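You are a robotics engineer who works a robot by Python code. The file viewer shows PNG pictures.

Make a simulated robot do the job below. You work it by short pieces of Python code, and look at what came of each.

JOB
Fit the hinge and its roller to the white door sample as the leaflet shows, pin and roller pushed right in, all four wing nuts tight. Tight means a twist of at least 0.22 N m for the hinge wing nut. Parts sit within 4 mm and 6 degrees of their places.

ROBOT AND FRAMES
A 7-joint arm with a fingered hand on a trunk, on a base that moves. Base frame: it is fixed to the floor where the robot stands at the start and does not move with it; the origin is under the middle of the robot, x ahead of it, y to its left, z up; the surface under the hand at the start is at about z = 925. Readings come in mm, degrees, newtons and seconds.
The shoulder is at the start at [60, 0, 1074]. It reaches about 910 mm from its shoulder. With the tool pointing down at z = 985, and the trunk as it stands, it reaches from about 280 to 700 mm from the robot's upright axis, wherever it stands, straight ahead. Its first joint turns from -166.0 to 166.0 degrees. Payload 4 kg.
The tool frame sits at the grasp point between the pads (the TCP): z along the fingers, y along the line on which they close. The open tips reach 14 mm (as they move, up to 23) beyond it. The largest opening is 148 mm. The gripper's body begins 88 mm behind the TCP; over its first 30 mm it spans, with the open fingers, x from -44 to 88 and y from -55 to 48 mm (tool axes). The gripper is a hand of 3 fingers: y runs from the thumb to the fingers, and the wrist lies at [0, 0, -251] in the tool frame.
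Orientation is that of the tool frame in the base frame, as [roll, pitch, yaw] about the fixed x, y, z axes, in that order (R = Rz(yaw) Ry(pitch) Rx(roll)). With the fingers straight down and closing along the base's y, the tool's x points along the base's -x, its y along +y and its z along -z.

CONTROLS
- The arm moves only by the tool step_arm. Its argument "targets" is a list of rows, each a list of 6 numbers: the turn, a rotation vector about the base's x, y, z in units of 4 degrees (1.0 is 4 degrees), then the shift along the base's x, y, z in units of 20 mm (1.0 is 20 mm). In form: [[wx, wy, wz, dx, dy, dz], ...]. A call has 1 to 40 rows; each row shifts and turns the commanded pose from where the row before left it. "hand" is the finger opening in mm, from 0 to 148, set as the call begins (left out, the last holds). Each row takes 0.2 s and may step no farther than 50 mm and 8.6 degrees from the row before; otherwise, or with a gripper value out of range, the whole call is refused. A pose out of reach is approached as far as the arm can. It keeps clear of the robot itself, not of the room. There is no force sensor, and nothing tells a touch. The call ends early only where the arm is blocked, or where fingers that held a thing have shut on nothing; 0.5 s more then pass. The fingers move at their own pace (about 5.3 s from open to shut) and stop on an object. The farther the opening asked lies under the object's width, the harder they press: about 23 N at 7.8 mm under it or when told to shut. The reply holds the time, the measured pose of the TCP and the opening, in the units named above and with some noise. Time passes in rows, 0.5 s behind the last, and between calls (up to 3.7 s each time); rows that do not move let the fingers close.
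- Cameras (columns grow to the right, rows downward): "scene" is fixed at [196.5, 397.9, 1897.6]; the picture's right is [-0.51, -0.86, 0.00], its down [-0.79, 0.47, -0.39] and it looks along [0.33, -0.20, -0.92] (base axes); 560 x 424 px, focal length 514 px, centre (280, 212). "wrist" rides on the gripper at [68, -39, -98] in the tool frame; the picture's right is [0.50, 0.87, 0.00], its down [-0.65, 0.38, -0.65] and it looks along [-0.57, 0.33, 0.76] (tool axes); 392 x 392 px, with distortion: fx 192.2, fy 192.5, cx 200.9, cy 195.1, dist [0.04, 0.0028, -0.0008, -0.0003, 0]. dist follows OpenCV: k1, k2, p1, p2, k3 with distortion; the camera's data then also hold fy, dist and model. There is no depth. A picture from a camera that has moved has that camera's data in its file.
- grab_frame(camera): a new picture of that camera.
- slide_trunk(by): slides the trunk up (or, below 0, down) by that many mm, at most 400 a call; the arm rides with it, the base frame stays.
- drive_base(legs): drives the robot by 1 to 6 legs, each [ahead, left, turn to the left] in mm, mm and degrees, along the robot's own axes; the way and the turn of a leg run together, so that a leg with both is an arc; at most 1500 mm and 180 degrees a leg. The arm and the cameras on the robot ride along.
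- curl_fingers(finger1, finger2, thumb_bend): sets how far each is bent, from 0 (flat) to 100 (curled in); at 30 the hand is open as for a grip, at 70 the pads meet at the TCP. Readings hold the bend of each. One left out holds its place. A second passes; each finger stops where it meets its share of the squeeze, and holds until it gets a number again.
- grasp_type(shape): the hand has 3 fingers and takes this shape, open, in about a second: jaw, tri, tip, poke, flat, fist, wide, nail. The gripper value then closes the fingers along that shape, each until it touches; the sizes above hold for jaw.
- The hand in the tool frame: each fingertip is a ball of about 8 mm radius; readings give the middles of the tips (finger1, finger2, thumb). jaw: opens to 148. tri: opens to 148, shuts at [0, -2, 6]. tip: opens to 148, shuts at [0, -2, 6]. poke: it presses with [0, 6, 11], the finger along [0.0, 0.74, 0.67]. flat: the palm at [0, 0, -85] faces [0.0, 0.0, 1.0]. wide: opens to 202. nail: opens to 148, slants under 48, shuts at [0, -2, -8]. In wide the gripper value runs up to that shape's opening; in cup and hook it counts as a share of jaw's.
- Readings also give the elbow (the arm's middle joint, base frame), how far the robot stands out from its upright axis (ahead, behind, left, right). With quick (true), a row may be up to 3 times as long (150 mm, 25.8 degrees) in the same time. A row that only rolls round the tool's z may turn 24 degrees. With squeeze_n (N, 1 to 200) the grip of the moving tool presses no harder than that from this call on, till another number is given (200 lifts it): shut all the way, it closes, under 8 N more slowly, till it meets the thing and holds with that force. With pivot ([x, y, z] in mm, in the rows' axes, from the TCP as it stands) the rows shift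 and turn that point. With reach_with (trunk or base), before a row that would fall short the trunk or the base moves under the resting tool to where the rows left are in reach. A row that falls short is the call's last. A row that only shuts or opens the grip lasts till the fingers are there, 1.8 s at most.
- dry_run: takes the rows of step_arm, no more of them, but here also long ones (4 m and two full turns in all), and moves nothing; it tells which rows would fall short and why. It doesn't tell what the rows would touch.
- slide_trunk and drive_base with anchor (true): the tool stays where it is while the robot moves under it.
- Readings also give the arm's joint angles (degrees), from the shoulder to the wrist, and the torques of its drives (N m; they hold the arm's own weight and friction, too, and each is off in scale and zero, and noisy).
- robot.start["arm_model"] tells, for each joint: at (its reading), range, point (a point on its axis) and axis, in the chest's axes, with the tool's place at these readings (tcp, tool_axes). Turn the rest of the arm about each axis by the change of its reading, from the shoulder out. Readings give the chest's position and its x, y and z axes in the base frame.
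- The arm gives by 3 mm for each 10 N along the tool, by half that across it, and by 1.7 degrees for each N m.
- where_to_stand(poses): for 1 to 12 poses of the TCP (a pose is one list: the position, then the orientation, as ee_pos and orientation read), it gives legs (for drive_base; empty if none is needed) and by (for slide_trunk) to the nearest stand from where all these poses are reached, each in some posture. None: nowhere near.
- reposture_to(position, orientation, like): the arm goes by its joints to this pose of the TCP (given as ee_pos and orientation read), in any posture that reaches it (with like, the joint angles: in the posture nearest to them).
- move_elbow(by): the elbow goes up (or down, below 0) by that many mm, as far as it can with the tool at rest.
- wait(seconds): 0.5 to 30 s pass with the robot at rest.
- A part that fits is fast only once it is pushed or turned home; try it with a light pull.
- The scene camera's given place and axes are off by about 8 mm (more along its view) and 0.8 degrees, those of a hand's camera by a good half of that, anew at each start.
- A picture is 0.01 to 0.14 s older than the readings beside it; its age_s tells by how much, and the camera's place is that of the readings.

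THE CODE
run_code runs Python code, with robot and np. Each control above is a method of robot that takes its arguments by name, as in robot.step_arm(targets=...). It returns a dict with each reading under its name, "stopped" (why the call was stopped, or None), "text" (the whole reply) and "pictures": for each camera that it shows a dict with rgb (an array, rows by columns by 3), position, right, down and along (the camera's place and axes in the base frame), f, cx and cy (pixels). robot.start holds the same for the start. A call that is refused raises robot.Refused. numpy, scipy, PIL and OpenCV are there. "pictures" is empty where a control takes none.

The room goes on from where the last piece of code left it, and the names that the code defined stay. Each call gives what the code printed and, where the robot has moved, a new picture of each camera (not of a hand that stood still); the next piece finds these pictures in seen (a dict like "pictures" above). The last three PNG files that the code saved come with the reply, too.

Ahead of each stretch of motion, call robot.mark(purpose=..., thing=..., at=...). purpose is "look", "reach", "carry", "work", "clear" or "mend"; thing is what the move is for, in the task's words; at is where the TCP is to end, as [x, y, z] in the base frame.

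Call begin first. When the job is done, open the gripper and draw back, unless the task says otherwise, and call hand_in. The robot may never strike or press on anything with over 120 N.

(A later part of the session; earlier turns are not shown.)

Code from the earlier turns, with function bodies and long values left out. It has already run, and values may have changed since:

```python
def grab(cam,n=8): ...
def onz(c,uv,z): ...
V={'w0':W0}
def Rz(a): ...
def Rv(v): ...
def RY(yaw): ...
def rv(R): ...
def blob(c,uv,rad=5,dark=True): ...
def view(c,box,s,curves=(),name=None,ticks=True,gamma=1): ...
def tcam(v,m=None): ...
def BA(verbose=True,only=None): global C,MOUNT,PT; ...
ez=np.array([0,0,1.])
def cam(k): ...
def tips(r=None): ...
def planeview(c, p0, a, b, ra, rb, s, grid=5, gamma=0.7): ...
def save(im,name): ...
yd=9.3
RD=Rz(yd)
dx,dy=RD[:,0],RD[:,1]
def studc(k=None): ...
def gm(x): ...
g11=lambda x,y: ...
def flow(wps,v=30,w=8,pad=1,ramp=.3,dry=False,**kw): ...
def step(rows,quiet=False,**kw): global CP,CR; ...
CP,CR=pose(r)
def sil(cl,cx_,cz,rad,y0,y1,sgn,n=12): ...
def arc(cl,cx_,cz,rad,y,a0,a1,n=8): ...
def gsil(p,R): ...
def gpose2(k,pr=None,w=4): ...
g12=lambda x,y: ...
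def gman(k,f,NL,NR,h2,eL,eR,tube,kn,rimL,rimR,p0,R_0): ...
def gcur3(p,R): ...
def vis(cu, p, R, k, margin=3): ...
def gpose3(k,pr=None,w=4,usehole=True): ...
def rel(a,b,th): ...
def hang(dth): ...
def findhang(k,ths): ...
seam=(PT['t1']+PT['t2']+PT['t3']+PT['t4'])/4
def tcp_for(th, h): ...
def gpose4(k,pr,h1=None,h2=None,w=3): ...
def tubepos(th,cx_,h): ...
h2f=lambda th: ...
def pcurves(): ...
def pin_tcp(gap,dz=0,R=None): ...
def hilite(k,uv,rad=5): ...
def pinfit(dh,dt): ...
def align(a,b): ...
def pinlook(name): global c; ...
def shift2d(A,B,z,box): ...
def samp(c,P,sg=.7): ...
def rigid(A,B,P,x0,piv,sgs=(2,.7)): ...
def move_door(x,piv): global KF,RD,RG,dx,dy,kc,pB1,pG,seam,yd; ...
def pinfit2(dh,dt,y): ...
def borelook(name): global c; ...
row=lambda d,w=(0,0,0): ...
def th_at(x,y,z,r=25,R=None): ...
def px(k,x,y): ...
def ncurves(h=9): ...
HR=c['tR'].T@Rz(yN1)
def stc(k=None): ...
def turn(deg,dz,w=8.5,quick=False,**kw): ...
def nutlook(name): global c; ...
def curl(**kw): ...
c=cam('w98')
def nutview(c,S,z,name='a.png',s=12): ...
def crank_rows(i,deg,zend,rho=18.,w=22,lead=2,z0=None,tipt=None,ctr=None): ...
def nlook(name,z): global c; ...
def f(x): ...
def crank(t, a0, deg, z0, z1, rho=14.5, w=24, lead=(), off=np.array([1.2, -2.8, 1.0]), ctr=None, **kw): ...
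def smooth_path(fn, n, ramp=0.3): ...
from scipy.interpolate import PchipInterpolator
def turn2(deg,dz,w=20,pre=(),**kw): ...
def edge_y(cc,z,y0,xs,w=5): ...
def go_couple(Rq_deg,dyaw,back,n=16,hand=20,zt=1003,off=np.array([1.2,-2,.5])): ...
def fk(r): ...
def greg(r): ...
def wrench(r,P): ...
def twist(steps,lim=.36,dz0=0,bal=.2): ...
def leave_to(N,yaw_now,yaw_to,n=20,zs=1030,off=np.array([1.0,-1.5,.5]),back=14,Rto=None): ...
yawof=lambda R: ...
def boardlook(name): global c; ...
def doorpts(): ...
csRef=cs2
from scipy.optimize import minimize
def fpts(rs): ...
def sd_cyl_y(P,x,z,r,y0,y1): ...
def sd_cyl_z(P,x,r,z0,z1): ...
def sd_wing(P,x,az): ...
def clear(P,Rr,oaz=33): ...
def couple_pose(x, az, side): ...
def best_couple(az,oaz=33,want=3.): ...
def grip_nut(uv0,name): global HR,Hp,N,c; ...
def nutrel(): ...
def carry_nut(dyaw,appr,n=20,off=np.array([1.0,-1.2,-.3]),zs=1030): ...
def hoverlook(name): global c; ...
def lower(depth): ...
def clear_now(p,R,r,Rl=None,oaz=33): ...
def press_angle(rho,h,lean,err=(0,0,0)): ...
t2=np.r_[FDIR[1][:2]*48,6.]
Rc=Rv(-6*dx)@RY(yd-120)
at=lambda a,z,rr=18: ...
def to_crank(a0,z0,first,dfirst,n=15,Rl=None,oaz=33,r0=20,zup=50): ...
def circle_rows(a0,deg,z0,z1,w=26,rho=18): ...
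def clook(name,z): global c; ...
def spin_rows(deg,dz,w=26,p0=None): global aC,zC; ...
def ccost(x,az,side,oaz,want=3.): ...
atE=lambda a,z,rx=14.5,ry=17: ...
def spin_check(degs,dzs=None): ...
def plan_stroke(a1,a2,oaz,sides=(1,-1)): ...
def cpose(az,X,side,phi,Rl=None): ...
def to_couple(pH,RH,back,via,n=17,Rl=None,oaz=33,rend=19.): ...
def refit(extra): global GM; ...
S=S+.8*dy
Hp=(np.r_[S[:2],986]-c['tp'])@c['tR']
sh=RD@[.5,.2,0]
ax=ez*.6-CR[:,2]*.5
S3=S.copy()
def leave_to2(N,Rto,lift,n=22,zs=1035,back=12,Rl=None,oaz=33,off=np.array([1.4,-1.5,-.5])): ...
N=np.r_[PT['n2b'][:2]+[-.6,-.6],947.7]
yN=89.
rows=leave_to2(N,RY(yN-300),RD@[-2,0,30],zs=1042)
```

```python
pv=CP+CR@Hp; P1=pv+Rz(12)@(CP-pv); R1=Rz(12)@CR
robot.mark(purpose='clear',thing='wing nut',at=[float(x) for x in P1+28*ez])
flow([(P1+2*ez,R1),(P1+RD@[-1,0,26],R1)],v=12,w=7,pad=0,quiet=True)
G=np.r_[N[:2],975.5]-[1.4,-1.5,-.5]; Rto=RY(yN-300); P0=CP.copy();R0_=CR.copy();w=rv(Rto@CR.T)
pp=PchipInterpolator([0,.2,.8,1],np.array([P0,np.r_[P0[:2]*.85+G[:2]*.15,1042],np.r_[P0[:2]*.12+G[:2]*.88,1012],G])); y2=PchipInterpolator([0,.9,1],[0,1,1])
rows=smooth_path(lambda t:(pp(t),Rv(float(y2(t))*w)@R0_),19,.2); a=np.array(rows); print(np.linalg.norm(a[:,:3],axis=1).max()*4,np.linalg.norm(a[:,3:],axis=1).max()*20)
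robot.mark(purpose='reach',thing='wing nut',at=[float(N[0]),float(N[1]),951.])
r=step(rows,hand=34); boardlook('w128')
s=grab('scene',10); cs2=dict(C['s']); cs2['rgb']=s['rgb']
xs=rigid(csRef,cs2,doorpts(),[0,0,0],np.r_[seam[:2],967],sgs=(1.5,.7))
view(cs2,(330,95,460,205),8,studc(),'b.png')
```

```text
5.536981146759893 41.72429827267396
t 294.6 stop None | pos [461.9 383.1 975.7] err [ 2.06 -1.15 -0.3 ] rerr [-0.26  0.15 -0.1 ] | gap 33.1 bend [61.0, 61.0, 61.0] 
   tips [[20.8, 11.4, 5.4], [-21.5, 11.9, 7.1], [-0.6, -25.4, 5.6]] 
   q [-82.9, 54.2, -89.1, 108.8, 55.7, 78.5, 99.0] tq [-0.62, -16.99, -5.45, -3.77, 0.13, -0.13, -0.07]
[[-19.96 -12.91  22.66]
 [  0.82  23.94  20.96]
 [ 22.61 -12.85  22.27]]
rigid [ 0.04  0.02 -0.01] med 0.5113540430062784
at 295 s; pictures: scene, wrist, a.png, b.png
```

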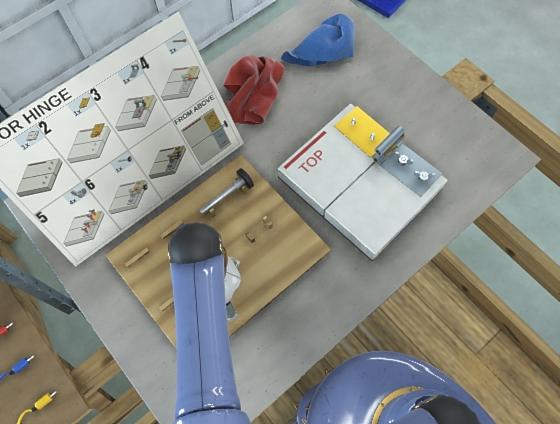

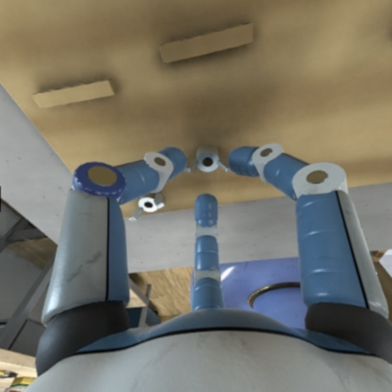

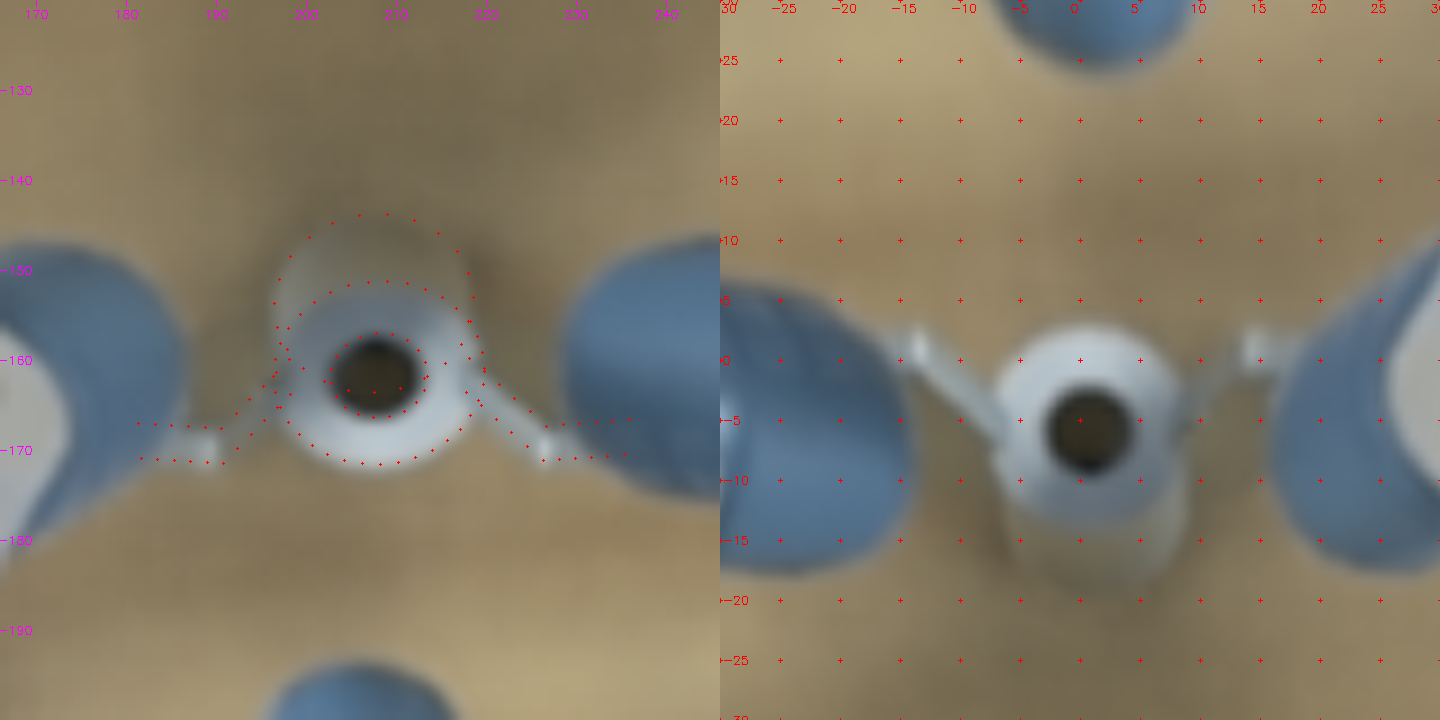

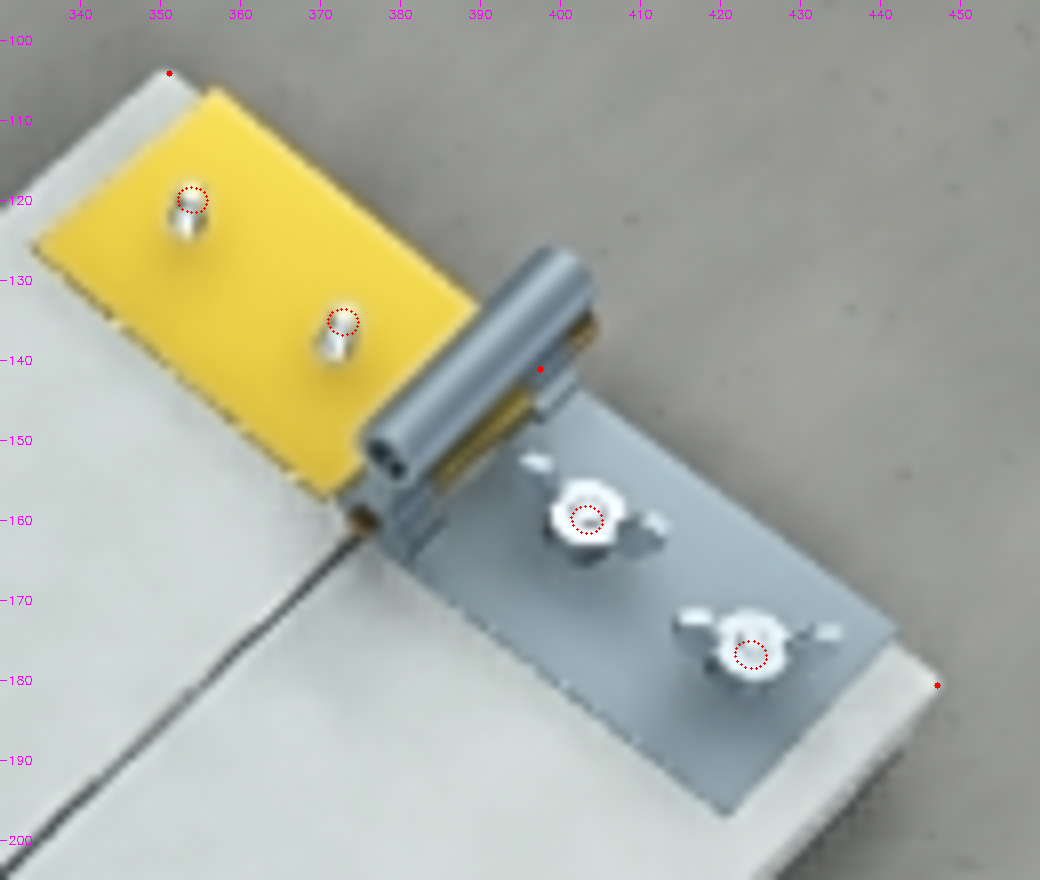

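```python
csRef=cs2
grip_nut((207.6,162),'w129')
S=S3+80.5*dx; print(S,PT['t2'])
save(np.hstack([planeview(cam(k),np.r_[S[:2],982.3],dx,dy,(-8,8),(-8,8),18,grid=2,gamma=.9) for k in('w114','w116','w118','w125','w126','w127')]),'b.png')
```

```text
(np.float64(207.59797606184023), np.float64(161.65596168232065)) [461.42 383.15 947.7 ] [ 2.08 -0.01 -0.51]
t 297.0 stop None | pos [460.7 381.9 951.3] err [ 1.36 -1.26 -0.26] rerr [-0.22  0.02 -0.  ] | gap 18.5 bend [66.0, 67.0, 66.0] 
   tips [[13.6, 6.6, 4.4], [-11.4, 8.1, 4.9], [0.3, -13.3, 4.8]] 
   q [-82.1, 55.4, -86.4, 110.9, 57.8, 75.5, 97.6] tq [-0.6, -16.61, -4.1, -3.53, 0.5, 0.21, -0.06]
[[-13.8   -7.78  -0.75]
 [ -2.6   14.62  -1.29]
 [ 10.08  -6.21  -1.25]]
(np.float64(208.9289311825288), np.float64(182.15276330133648)) [-1.1   2.    3.63]
[588.54 -39.27 982.3 ] [585.98 -38.24 981.11]
at 297 s; pictures: scene, wrist, a.png, b.png
```

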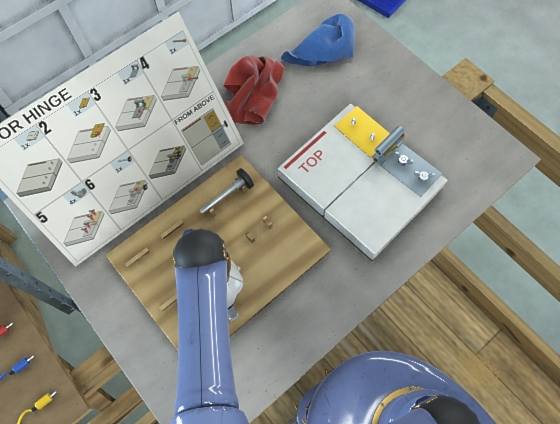

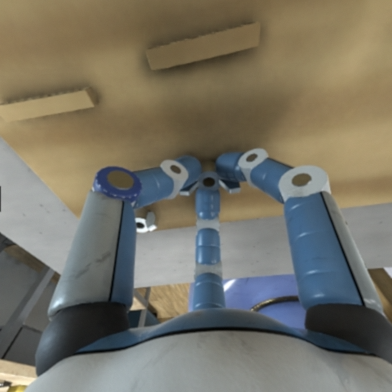

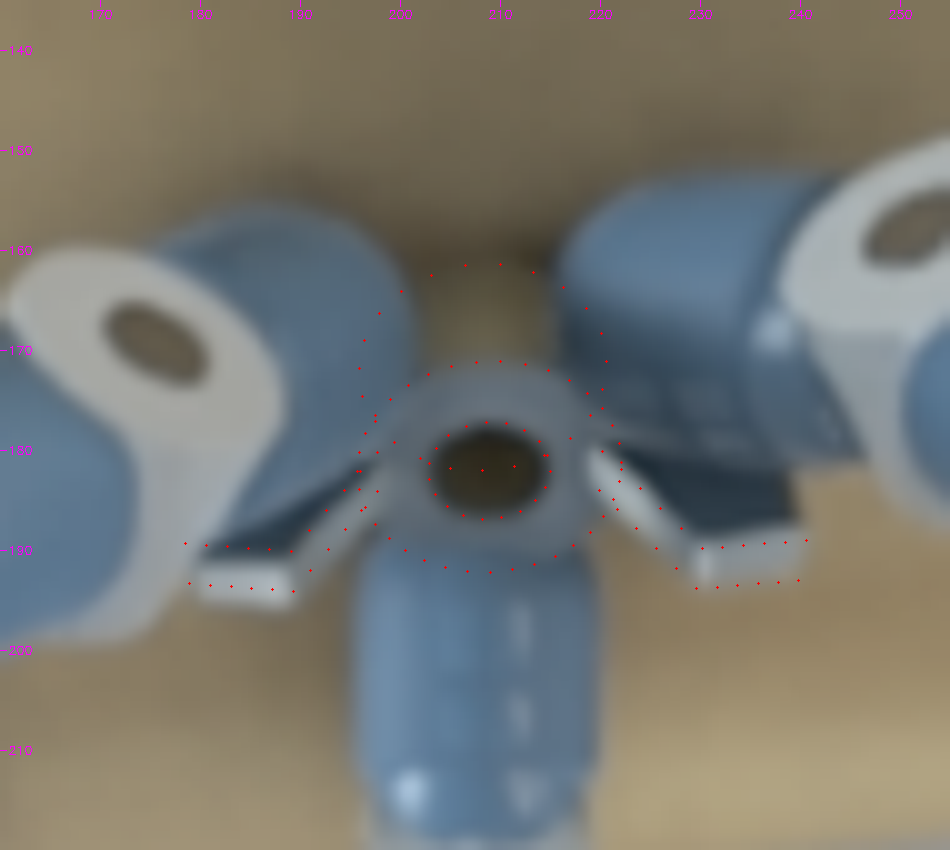

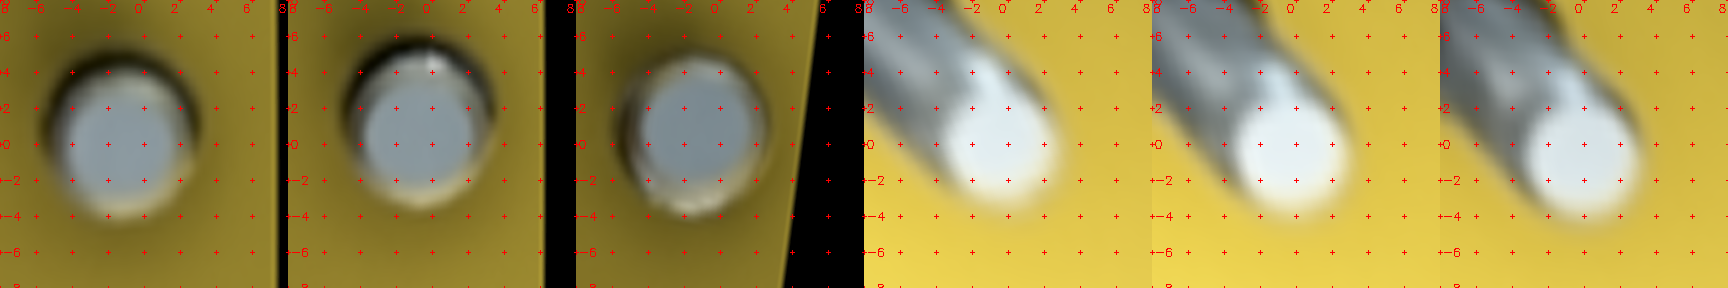

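```python
S=S-1.0*dx+.3*dy; RL2=RD@Rz(180)
r=step(carry_nut((yd-150)-(yN-300),np.array([-3,24,14.]),n=22,zs=1036,off=np.array([1.5,-1.8,-.5])))
hoverlook('w130'); print(clear_now(c['tp'],c['tR'],15,RL2,None),clear_now(c['tp']-28*ez,c['tR'],15,RL2,None))
```

```text
7.912603741878318 44.26343565754908
t 301.9 stop None | pos [ 586.9  -36.9 1017.5] err [ 1.47 -1.7  -0.93] rerr [-0.22 -0.21 -0.02] | gap 17.5 bend [66.0, 67.0, 66.0] 
   tips [[13.6, 6.6, 4.4], [-12.9, 6.9, 5.8], [0.3, -13.3, 4.8]] 
   q [-2.7, 49.7, -58.1, 66.4, 40.5, 83.4, -2.0] tq [-0.57, -23.86, -4.1, -5.15, 0.02, -0.12, -0.06]
nut bottom rel stud top [-0.24  0.79 19.95] axis [0. 0. 1.]
wrench [-0.13  0.05  1.17  0.01]
{'tube': 13.1, 'knuckle': 30.1, 'plate': 34.3, 'outer': 35.8} {'tube': 2.3, 'knuckle': 13.9, 'plate': 6.3, 'outer': 14.7}
at 302 s; pictures: scene, wrist, a.png
```

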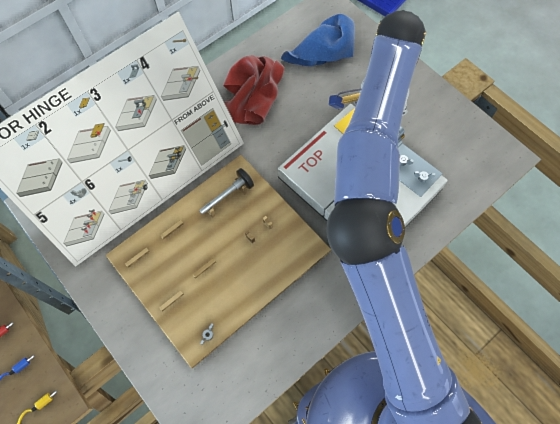

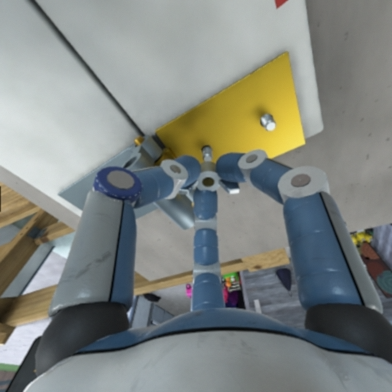

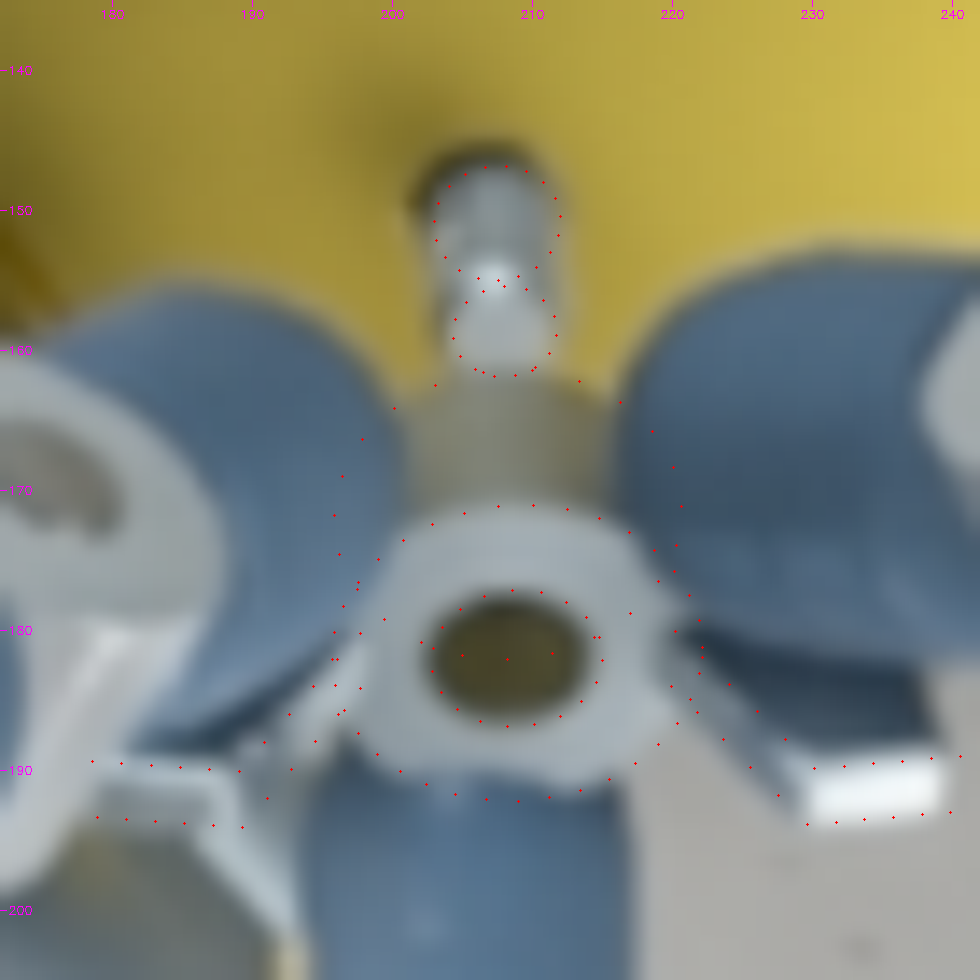

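```python
def upd_hold(uv0=(208,182)):
    global Hp
    hu=blob(c,uv0,9); ct_=tcam(V[list(V)[-1]]); Hp=onz(ct_,hu,Hp[2]); print(hu,Hp)
upd_hold(); S=onz(c,(207.7,159.0),982.3); print(S)
def lower(depth,pre=np.array([-.5,.35,0])):
    b=c['tp']+c['tR']@(Hp-12*HR[:,2]); d=S-b+pre; print(d)
    return step([row([d[0]*f,d[1]*f,(d[2]-depth)*g]) for f,g in zip([.3,.4,.3,0,0,0,0],np.array([2.5,6,6,4,2.5,2,1.5])/24.5)])
r=lower(4.2); hoverlook('w131')
```

```text
(np.float64(208.20376173672926), np.float64(182.10374393624133)) [-1.31  1.54  3.63]
[587.15 -39.36 982.3 ]
[  0.03  -0.7  -19.95]
t 303.8 stop None | pos [586.  -37.1 994.8] err [ 0.54 -1.2   0.52] rerr [-0.36 -0.2  -0.02] | gap 17.7 bend [66.0, 67.0, 66.0] 
   tips [[13.6, 6.6, 4.4], [-12.9, 6.9, 5.8], [0.3, -13.3, 4.8]] 
   q [-3.3, 50.6, -57.2, 69.2, 41.0, 80.1, -2.6] tq [-1.17, -21.34, -2.82, -4.08, 0.31, 0.34, -0.04]
nut bottom rel stud top [-0.87  1.15 -2.93] axis [0. 0. 1.]
wrench [-0.14  1.8  -2.95 -0.02]
at 304 s; pictures: scene, wrist, a.png
```

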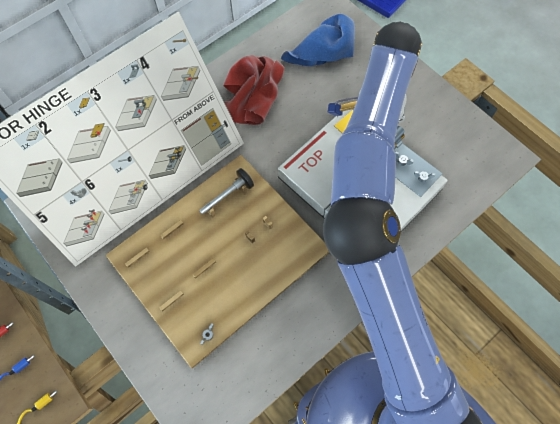

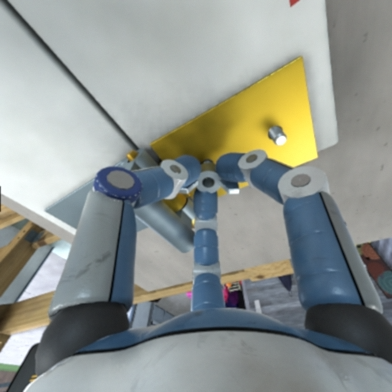

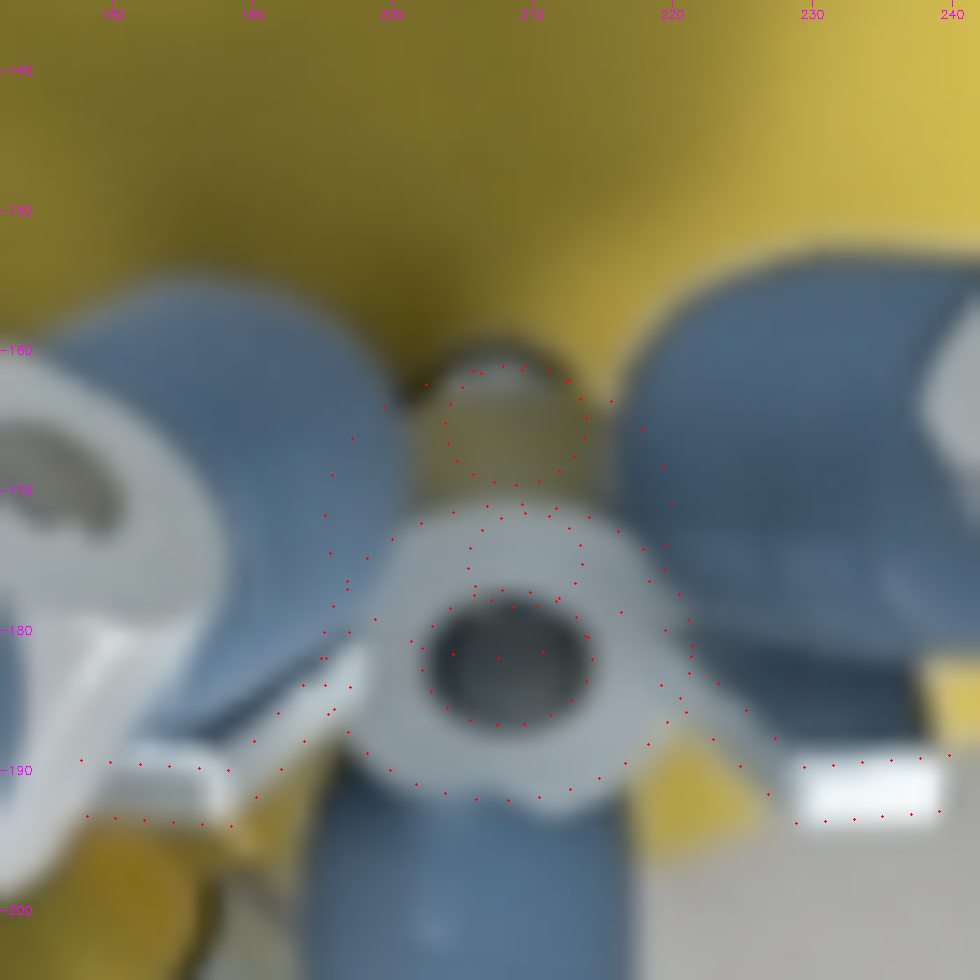

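```python
robot.mark(purpose='work',thing='wing nut',at=[float(x) for x in CP-6*ez])
r=step([row(.6*dx-1.2*dy-.5*ez,[0,0,2]),row(.1*dx-.3*dy-2*ez,[0,0,2]),row(-2*ez),row(-1.3*ez,[0,0,-3]),row(-.7*ez,[0,0,-4])],pivot=[float(x) for x in CR@Hp]); hoverlook('w132')
print(clear_now(c['tp'],c['tR'],19,RL2,None))
```

```text
t 305.3 stop None | pos [587.6 -38.7 987.5] err [ 1.01 -1.5  -0.28] rerr [-0.42  0.04 -0.02] | gap 18.2 bend [66.0, 67.0, 65.0] 
   tips [[13.6, 6.6, 4.4], [-12.9, 8.0, 4.6], [0.3, -13.3, 4.8]] 
   q [-3.4, 51.9, -58.4, 69.1, 42.5, 80.2, -0.5] tq [-0.49, -20.89, -3.37, -4.47, 0.27, 0.07, 0.06]
nut bottom rel stud top [ -0.24  -0.76 -10.39] axis [0.01 0.   1.  ]
wrench [ 0.08  0.56 -3.18 -0.12]
{'tube': -0.6, 'knuckle': 10.8, 'plate': 3.9, 'outer': 10.3}
at 305 s; pictures: scene, wrist, a.png
```

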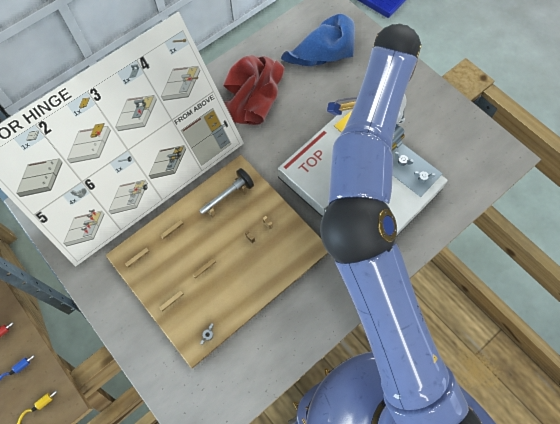

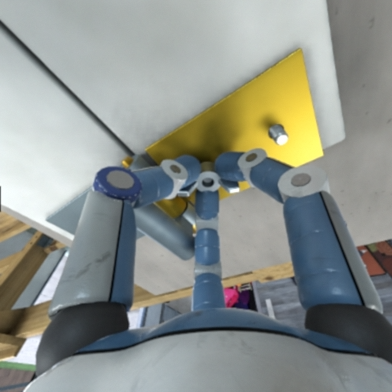

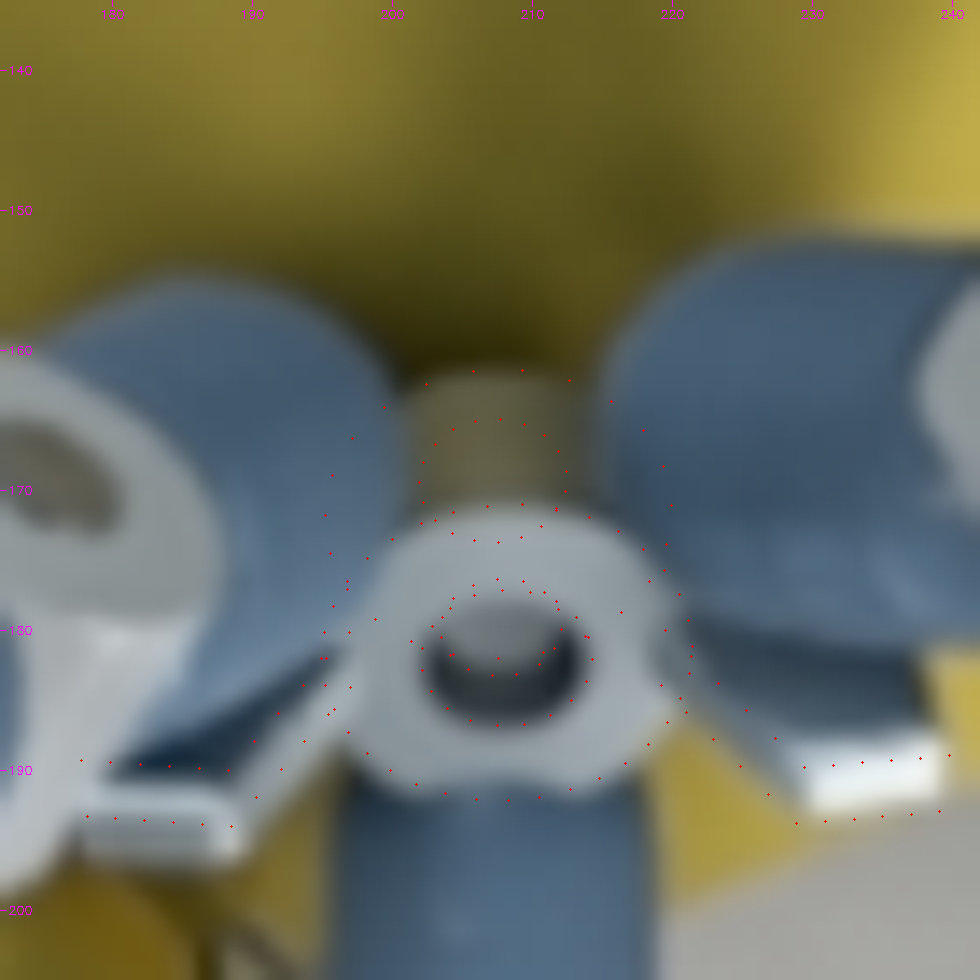

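```python
r=step([[0]*6],hand=22,squeeze_n=200); hoverlook('w133')
save(np.hstack([planeview(cam(k),np.r_[P_[:2],986.3],u_,np.cross(ez,u_),(-10,10),(-10,10),30,grid=2,gamma=.8) for k,P_,u_ in(('w118',S3,Rz(-8)@dx),('w133',S,Rz(57)@dx))]+[nutview(c,S,996,None,10)]),'b.png')
```

```text
t 306.2 stop None | pos [588.3 -39.  988. ] err [ 1.71 -1.8   0.22] rerr [-0.55  0.19 -0.02] | gap 20.2 bend [65.0, 66.0, 65.0] 
   tips [[16.4, 7.1, 5.5], [-14.3, 10.3, 5.3], [-0.2, -15.9, 4.9]] 
   q [-3.5, 52.0, -58.4, 69.2, 42.5, 80.1, -0.3] tq [0.01, -22.85, -3.87, -4.2, 0.02, 0.08, -0.02]
nut bottom rel stud top [  0.17  -0.79 -10.38] axis [0.01 0.   1.  ]
wrench [-0.86  0.3  -1.   -0.04]
at 306 s; pictures: scene, wrist, a.png, b.png
```

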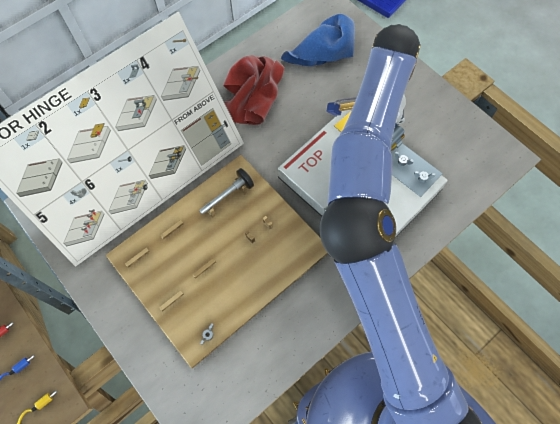

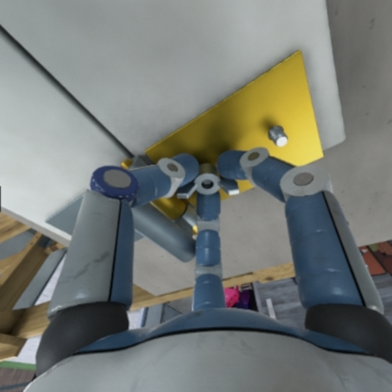

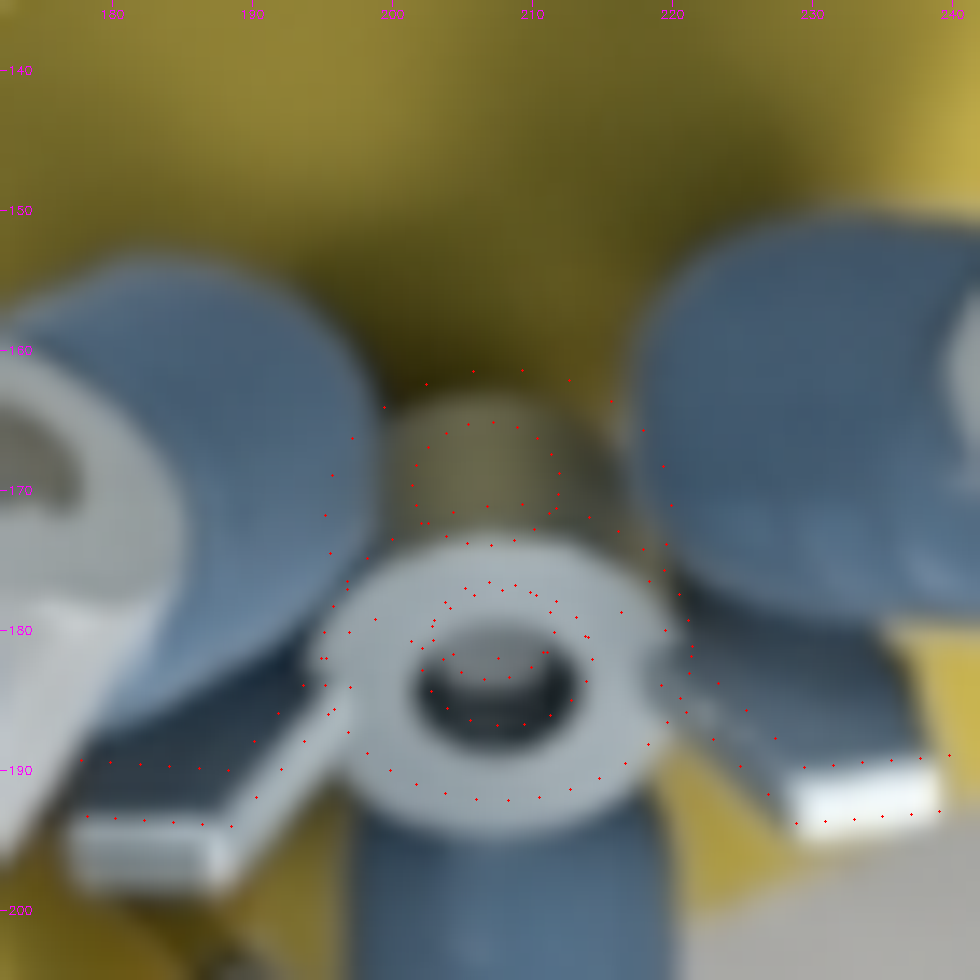

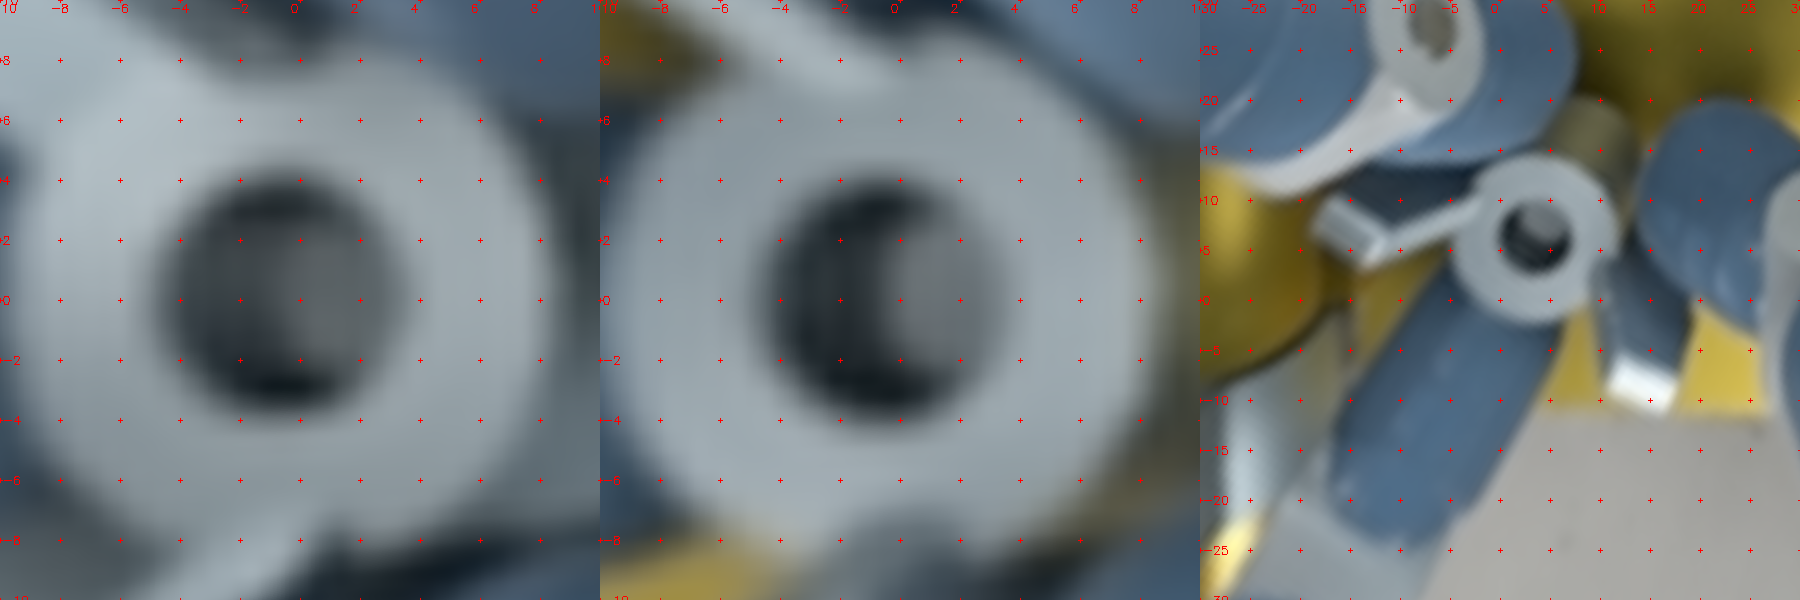

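```python
off=np.array([1.2,-1.6,0.]); S=S-.2*dx-.5*dy
at=lambda a,z,rr=None:atE(a,z,17,18)
rows=to_crank(205,991,1.0*dx,3,n=14,Rl=RL2,oaz=None,r0=18.5)
aC=205;zC=991.; rows+=spin_rows(1110,-3.2,p0=at(205,991)); print(len(rows))
robot.mark(purpose='work',thing='wing nut',at=[float(x) for x in atE(aC,zC)-Rc@t2])
r=step(rows[:40],hand=80,quick=True); print(wrench(r,S),((tips()-S)@RD)[1])
if not r['stopped'] and np.hypot(*wrench(r,S)[:2])<5.5: r=step(rows[40:])
clook('w134',982.5)
```

```text
6.5234053727458035 19.87836518072782 [0.6, 5.4, 13.2, 16.4, 13.4, 10.7, 12.2, 16.1, 18.0, 15.4, 11.4, 7.6, 7.1, 6.0]
58
t 314.7 stop None | pos [579.9  -7.6 988.3] err [ 2.47 -1.63 -1.75] rerr [-0.1   0.04  0.02] | gap 82.4 bend [48.0, 46.0, 49.0] 
   tips [[41.1, 24.6, 5.4], [-43.3, 31.9, 5.7], [-0.2, -47.7, 6.9]] 
   q [-12.1, 44.9, -56.0, 80.5, 34.0, 68.9, -28.2] tq [0.41, -20.55, -4.34, -5.26, -0.39, 0.19, 0.04]
[-2.11  0.3   0.45 -0.03] [  6.4  -20.68   5.99]
t 319.1 stop None | pos [562.1   7.8 986.8] err [ 2.15 -1.08 -1.95] rerr [-0.32  0.   -0.07] | gap 80.5 bend [48.0, 48.0, 49.0] 
   tips [[41.1, 24.6, 5.4], [-45.8, 19.8, 4.4], [-0.2, -47.7, 6.9]] 
   q [-16.1, 41.6, -57.2, 87.0, 32.6, 66.0, -28.1] tq [-0.76, -19.28, -2.91, -5.68, 0.35, 0.32, -0.03]
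tip az [ 69. 173. 126.] [79.9 19.4 92.9] [-3.5  5.6 -4.9] wrench [ 0.06  1.81 -0.45 -0.05]
at 320 s; pictures: scene, wrist, a.png
```

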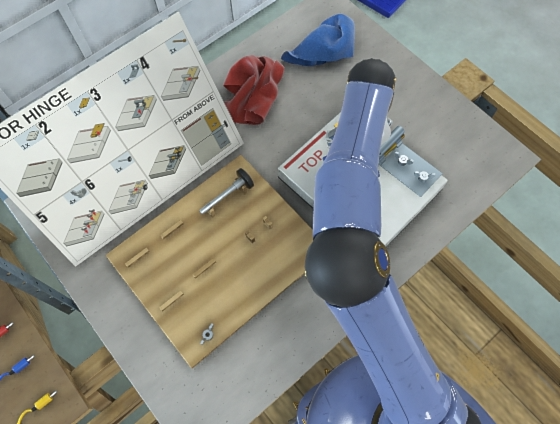

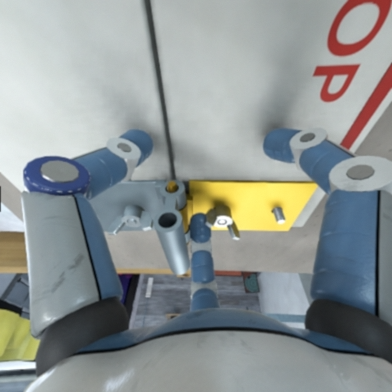

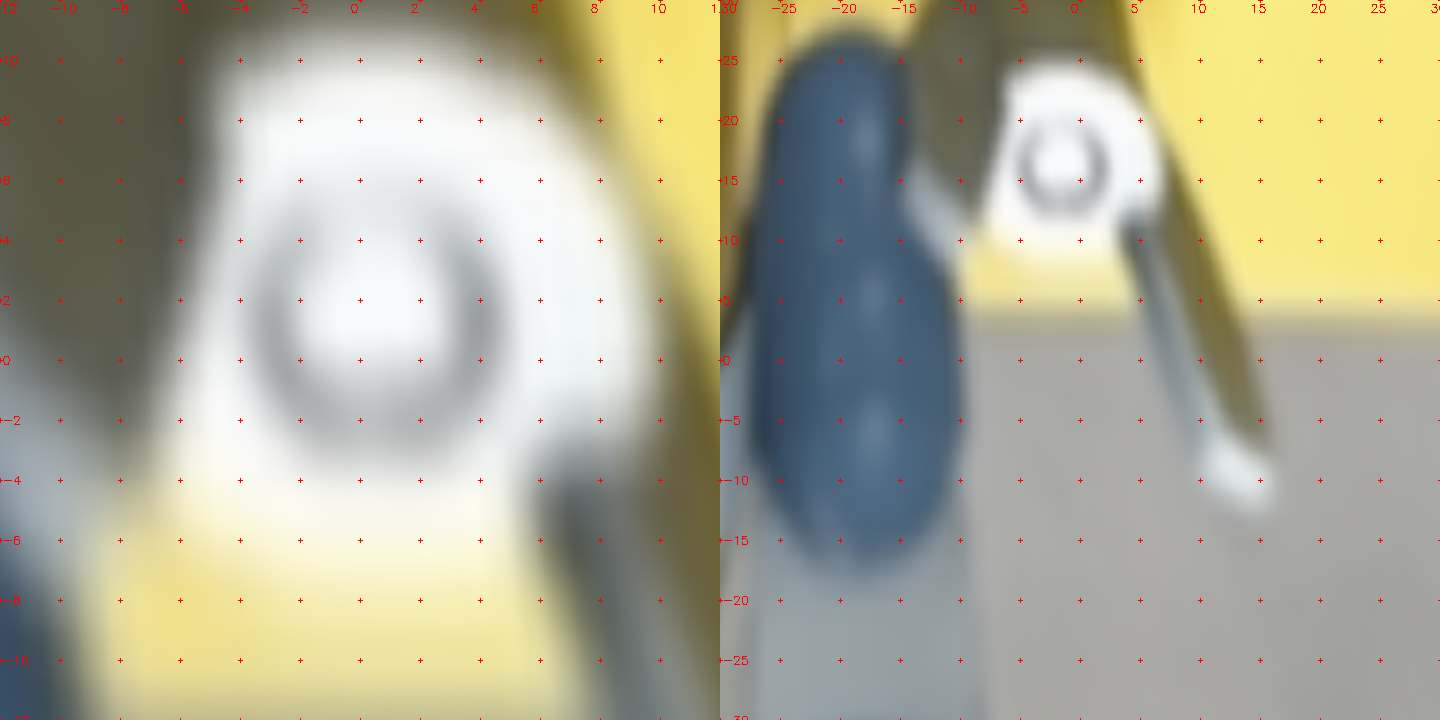

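```python
spin_check([345,30,25,25,25])
clook('w135',981.5)
```

```text
345 cmd az -170 tip az -159 rho 17.1 z 3.6 wrench [-0.68  2.05 -0.35 -0.05] [-45.7, 23.8, 6.0]
30 cmd az 160 tip az 165 rho 15.8 z 2.5 wrench [ 1.32  3.74 -0.44 -0.06] [-43.8, 24.0, 6.4]
25 cmd az 135 tip az 146 rho 17.0 z 2.5 wrench [ 3.35  5.28 -0.01 -0.13] [-45.1, 24.1, 6.0]
load
tip az [ 70. 146. 122.] [88.3 17.  99.5] [-6.   2.5 -6.5] wrench [ 3.35  5.28 -0.01 -0.13]
at 325 s; pictures: scene, wrist, a.png
```

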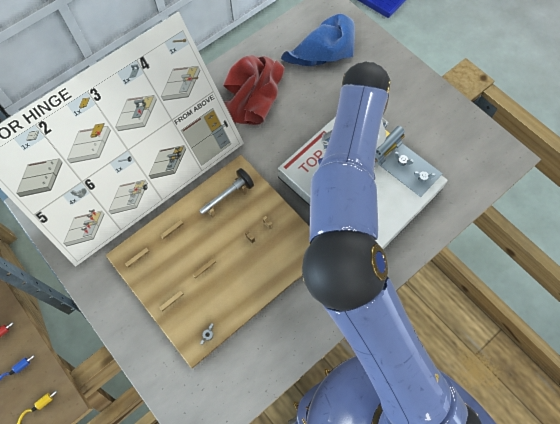

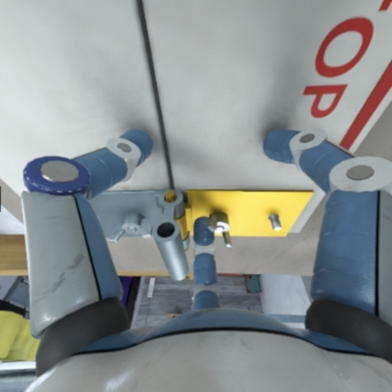

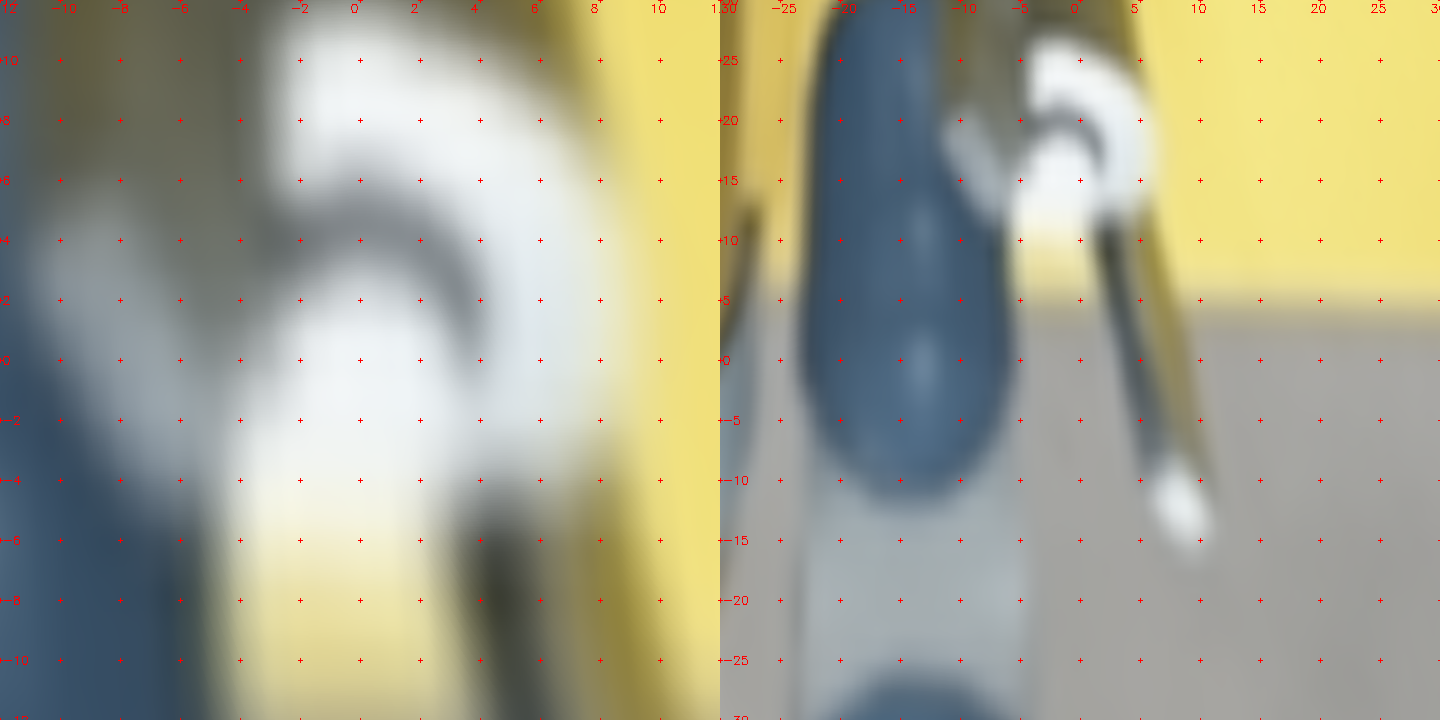

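```python
def plan_stroke(a1,a2,oaz,sides=(1,-1),starts=([13,7,13,3,-14],[13,0,12,8,-14],[12,5,12,7,20],[15,1,12,7,35])):
    res=[]
    azs=np.linspace(a1,a2,4)
    for side in sides:
        def f(X): return sum(ccost(X[:5]+(X[5:]-X[:5])*k/3,az,side,oaz) for k,az in enumerate(azs))/4+((X[:4]-X[5:9])**2).sum()/6+((X[4]-X[9])/15)**2
        os_=[minimize(f,x0*2,method='L-BFGS-B',bounds=([(11.5,16.5),(-1.5,8)]*2+[(-55,55)])*2,options={'maxiter':40}) for x0 in starts]
        o=min(os_,key=lambda o:o.fun);res.append((o.fun,side,o.x))
    for fu,side,X in res:
        print(round(fu,1),side,X.round(1))
        for k,az in enumerate(azs):
            p,R,r_=couple_pose(X[:5]+(X[5:]-X[:5])*k/3,az,side);P,Rr=fpts(r_);P=p+P@R.T
            print('    ',round(az),'r',round(r_,1),'up',(-R[:,2]).round(2),{k:round(float(v),1) for k,v in clear(P,Rr,oaz).items()},P[:,0].round().tolist())
    return res
P_c=plan_stroke(122,92,None)
```

```text
9.5 1 [ 13.7  -1.5  11.5   8.  -12.2  13.9  -1.4  11.5   8.  -10.2]
     122 r 18.5 up [-0.35 -0.08  0.93] {'tube': -0.8, 'knuckle': 12.1, 'plate': 1.6, 'outer': 17.8} [[-15.0, 7.0, -2.0], [13.0, -5.0, 8.0], [-10.0, -25.0, -2.0]]
     112 r 18.5 up [-0.35 -0.01  0.94] {'tube': 0.1, 'knuckle': 13.1, 'plate': 2.0, 'outer': 23.3} [[-13.0, 10.0, -1.0], [12.0, -7.0, 8.0], [-14.0, -23.0, -2.0]]
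     102 r 18.6 up [-0.34  0.06  0.94] {'tube': 1.6, 'knuckle': 14.4, 'plate': 2.3, 'outer': 23.7} [[-11.0, 12.0, -1.0], [11.0, -9.0, 8.0], [-18.0, -20.0, -2.0]]
     92 r 18.6 up [-0.31  0.13  0.94] {'tube': 3.7, 'knuckle': 16.0, 'plate': 2.6, 'outer': 16.6} [[-9.0, 14.0, -1.0], [9.0, -11.0, 8.0], [-21.0, -16.0, -1.0]]
2.8 -1 [13.4  2.3 11.8  8.  18.3 12.8  2.6 11.5  8.  24.5]
     122 r 18.0 up [-0.28 -0.22  0.93] {'tube': 2.3, 'knuckle': 12.0, 'plate': 6.3, 'outer': 8.0} [[14.0, -5.0, 8.0], [-14.0, 7.0, 2.0], [8.0, 25.0, 13.0]]
     112 r 17.8 up [-0.33 -0.2   0.92] {'tube': 6.9, 'knuckle': 13.0, 'plate': 6.4, 'outer': 8.8} [[12.0, -8.0, 8.0], [-13.0, 9.0, 2.0], [12.0, 23.0, 14.0]]
     102 r 17.7 up [-0.38 -0.17  0.91] {'tube': 5.2, 'knuckle': 14.5, 'plate': 6.5, 'outer': 11.2} [[11.0, -10.0, 8.0], [-11.0, 11.0, 3.0], [15.0, 20.0, 15.0]]
     92 r 17.5 up [-0.43 -0.12  0.9 ] {'tube': 2.3, 'knuckle': 13.0, 'plate': 6.6, 'outer': 14.8} [[9.0, -11.0, 8.0], [-9.0, 12.0, 3.0], [18.0, 17.0, 16.0]]
at 325 s; pictures: none, as the robot has not moved
```

```python
Xs=np.array([13.6,1.6,11.8,8,18.]);Xe=np.array([13.6,1.6,11.8,8,26.])
Xaz=lambda az:Xs+(Xe-Xs)*np.clip((122-az)/30,0,1.3)
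for az in(130,126,120,110,100,92,85):
    p,R,r_=cpose(az,Xaz(az),-1,120,RL2); print(az,round(r_,1),clear_now(p,R,r_,RL2,None),[clear_now(p+RL2@d,R,r_,RL2,None)['tube'] for d in([0,0,6],[-1,0,10],[-3,0,17])])
pA,RA,rA=cpose(128,Xs,-1,120,RL2)
rows=to_couple(pA+RL2@[-3,0,17],RA,RD@[-2.5,-4.5,0],RL2@[-5,-3,14],n=15,Rl=RL2,oaz=None,rend=18.2)
p2,R2,_=cpose(88,Xaz(88),-1,120,RL2)
print(robot.dry_run(targets=rows+[row(p2-pA-RL2@[-3,0,17],rv(R2@RA.T))])['text'])
```

```text
130 18.2 {'tube': -0.3, 'knuckle': 11.4, 'plate': 5.6, 'outer': 7.4} [0.6, 2.8, 7.9]
126 18.2 {'tube': 1.2, 'knuckle': 11.7, 'plate': 5.6, 'outer': 7.1} [2.0, 4.1, 9.0]
120 18.2 {'tube': 3.7, 'knuckle': 12.2, 'plate': 5.6, 'outer': 7.1} [4.2, 6.2, 10.5]
110 18.2 {'tube': 8.2, 'knuckle': 13.3, 'plate': 5.6, 'outer': 8.2} [8.5, 10.1, 13.2]
100 18.2 {'tube': 4.6, 'knuckle': 14.0, 'plate': 5.6, 'outer': 11.0} [5.7, 7.5, 10.8]
92 18.2 {'tube': 2.4, 'knuckle': 13.0, 'plate': 5.6, 'outer': 14.2} [3.6, 5.4, 9.0]
85 18.2 {'tube': 0.9, 'knuckle': 12.4, 'plate': 5.6, 'outer': 17.6} [2.2, 4.1, 7.8]
[-12.87  10.78 -16.23] 3.8761693270729753 21.20555452997405 [2.7, 9.6, 11.3, 18.9, 19.4, 20.6, 13.0, 11.2, 15.9, 18.8, 19.4, 17.6, 14.0, 9.9, 8.4]
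every row is in reach
fingertips at the last pose, as now bent (base frame): [[624.0, -59.0, 969.0], [553.0, -81.0, 1012.0], [566.0, -1.0, 986.0]]
at 325 s; pictures: scene, wrist
```

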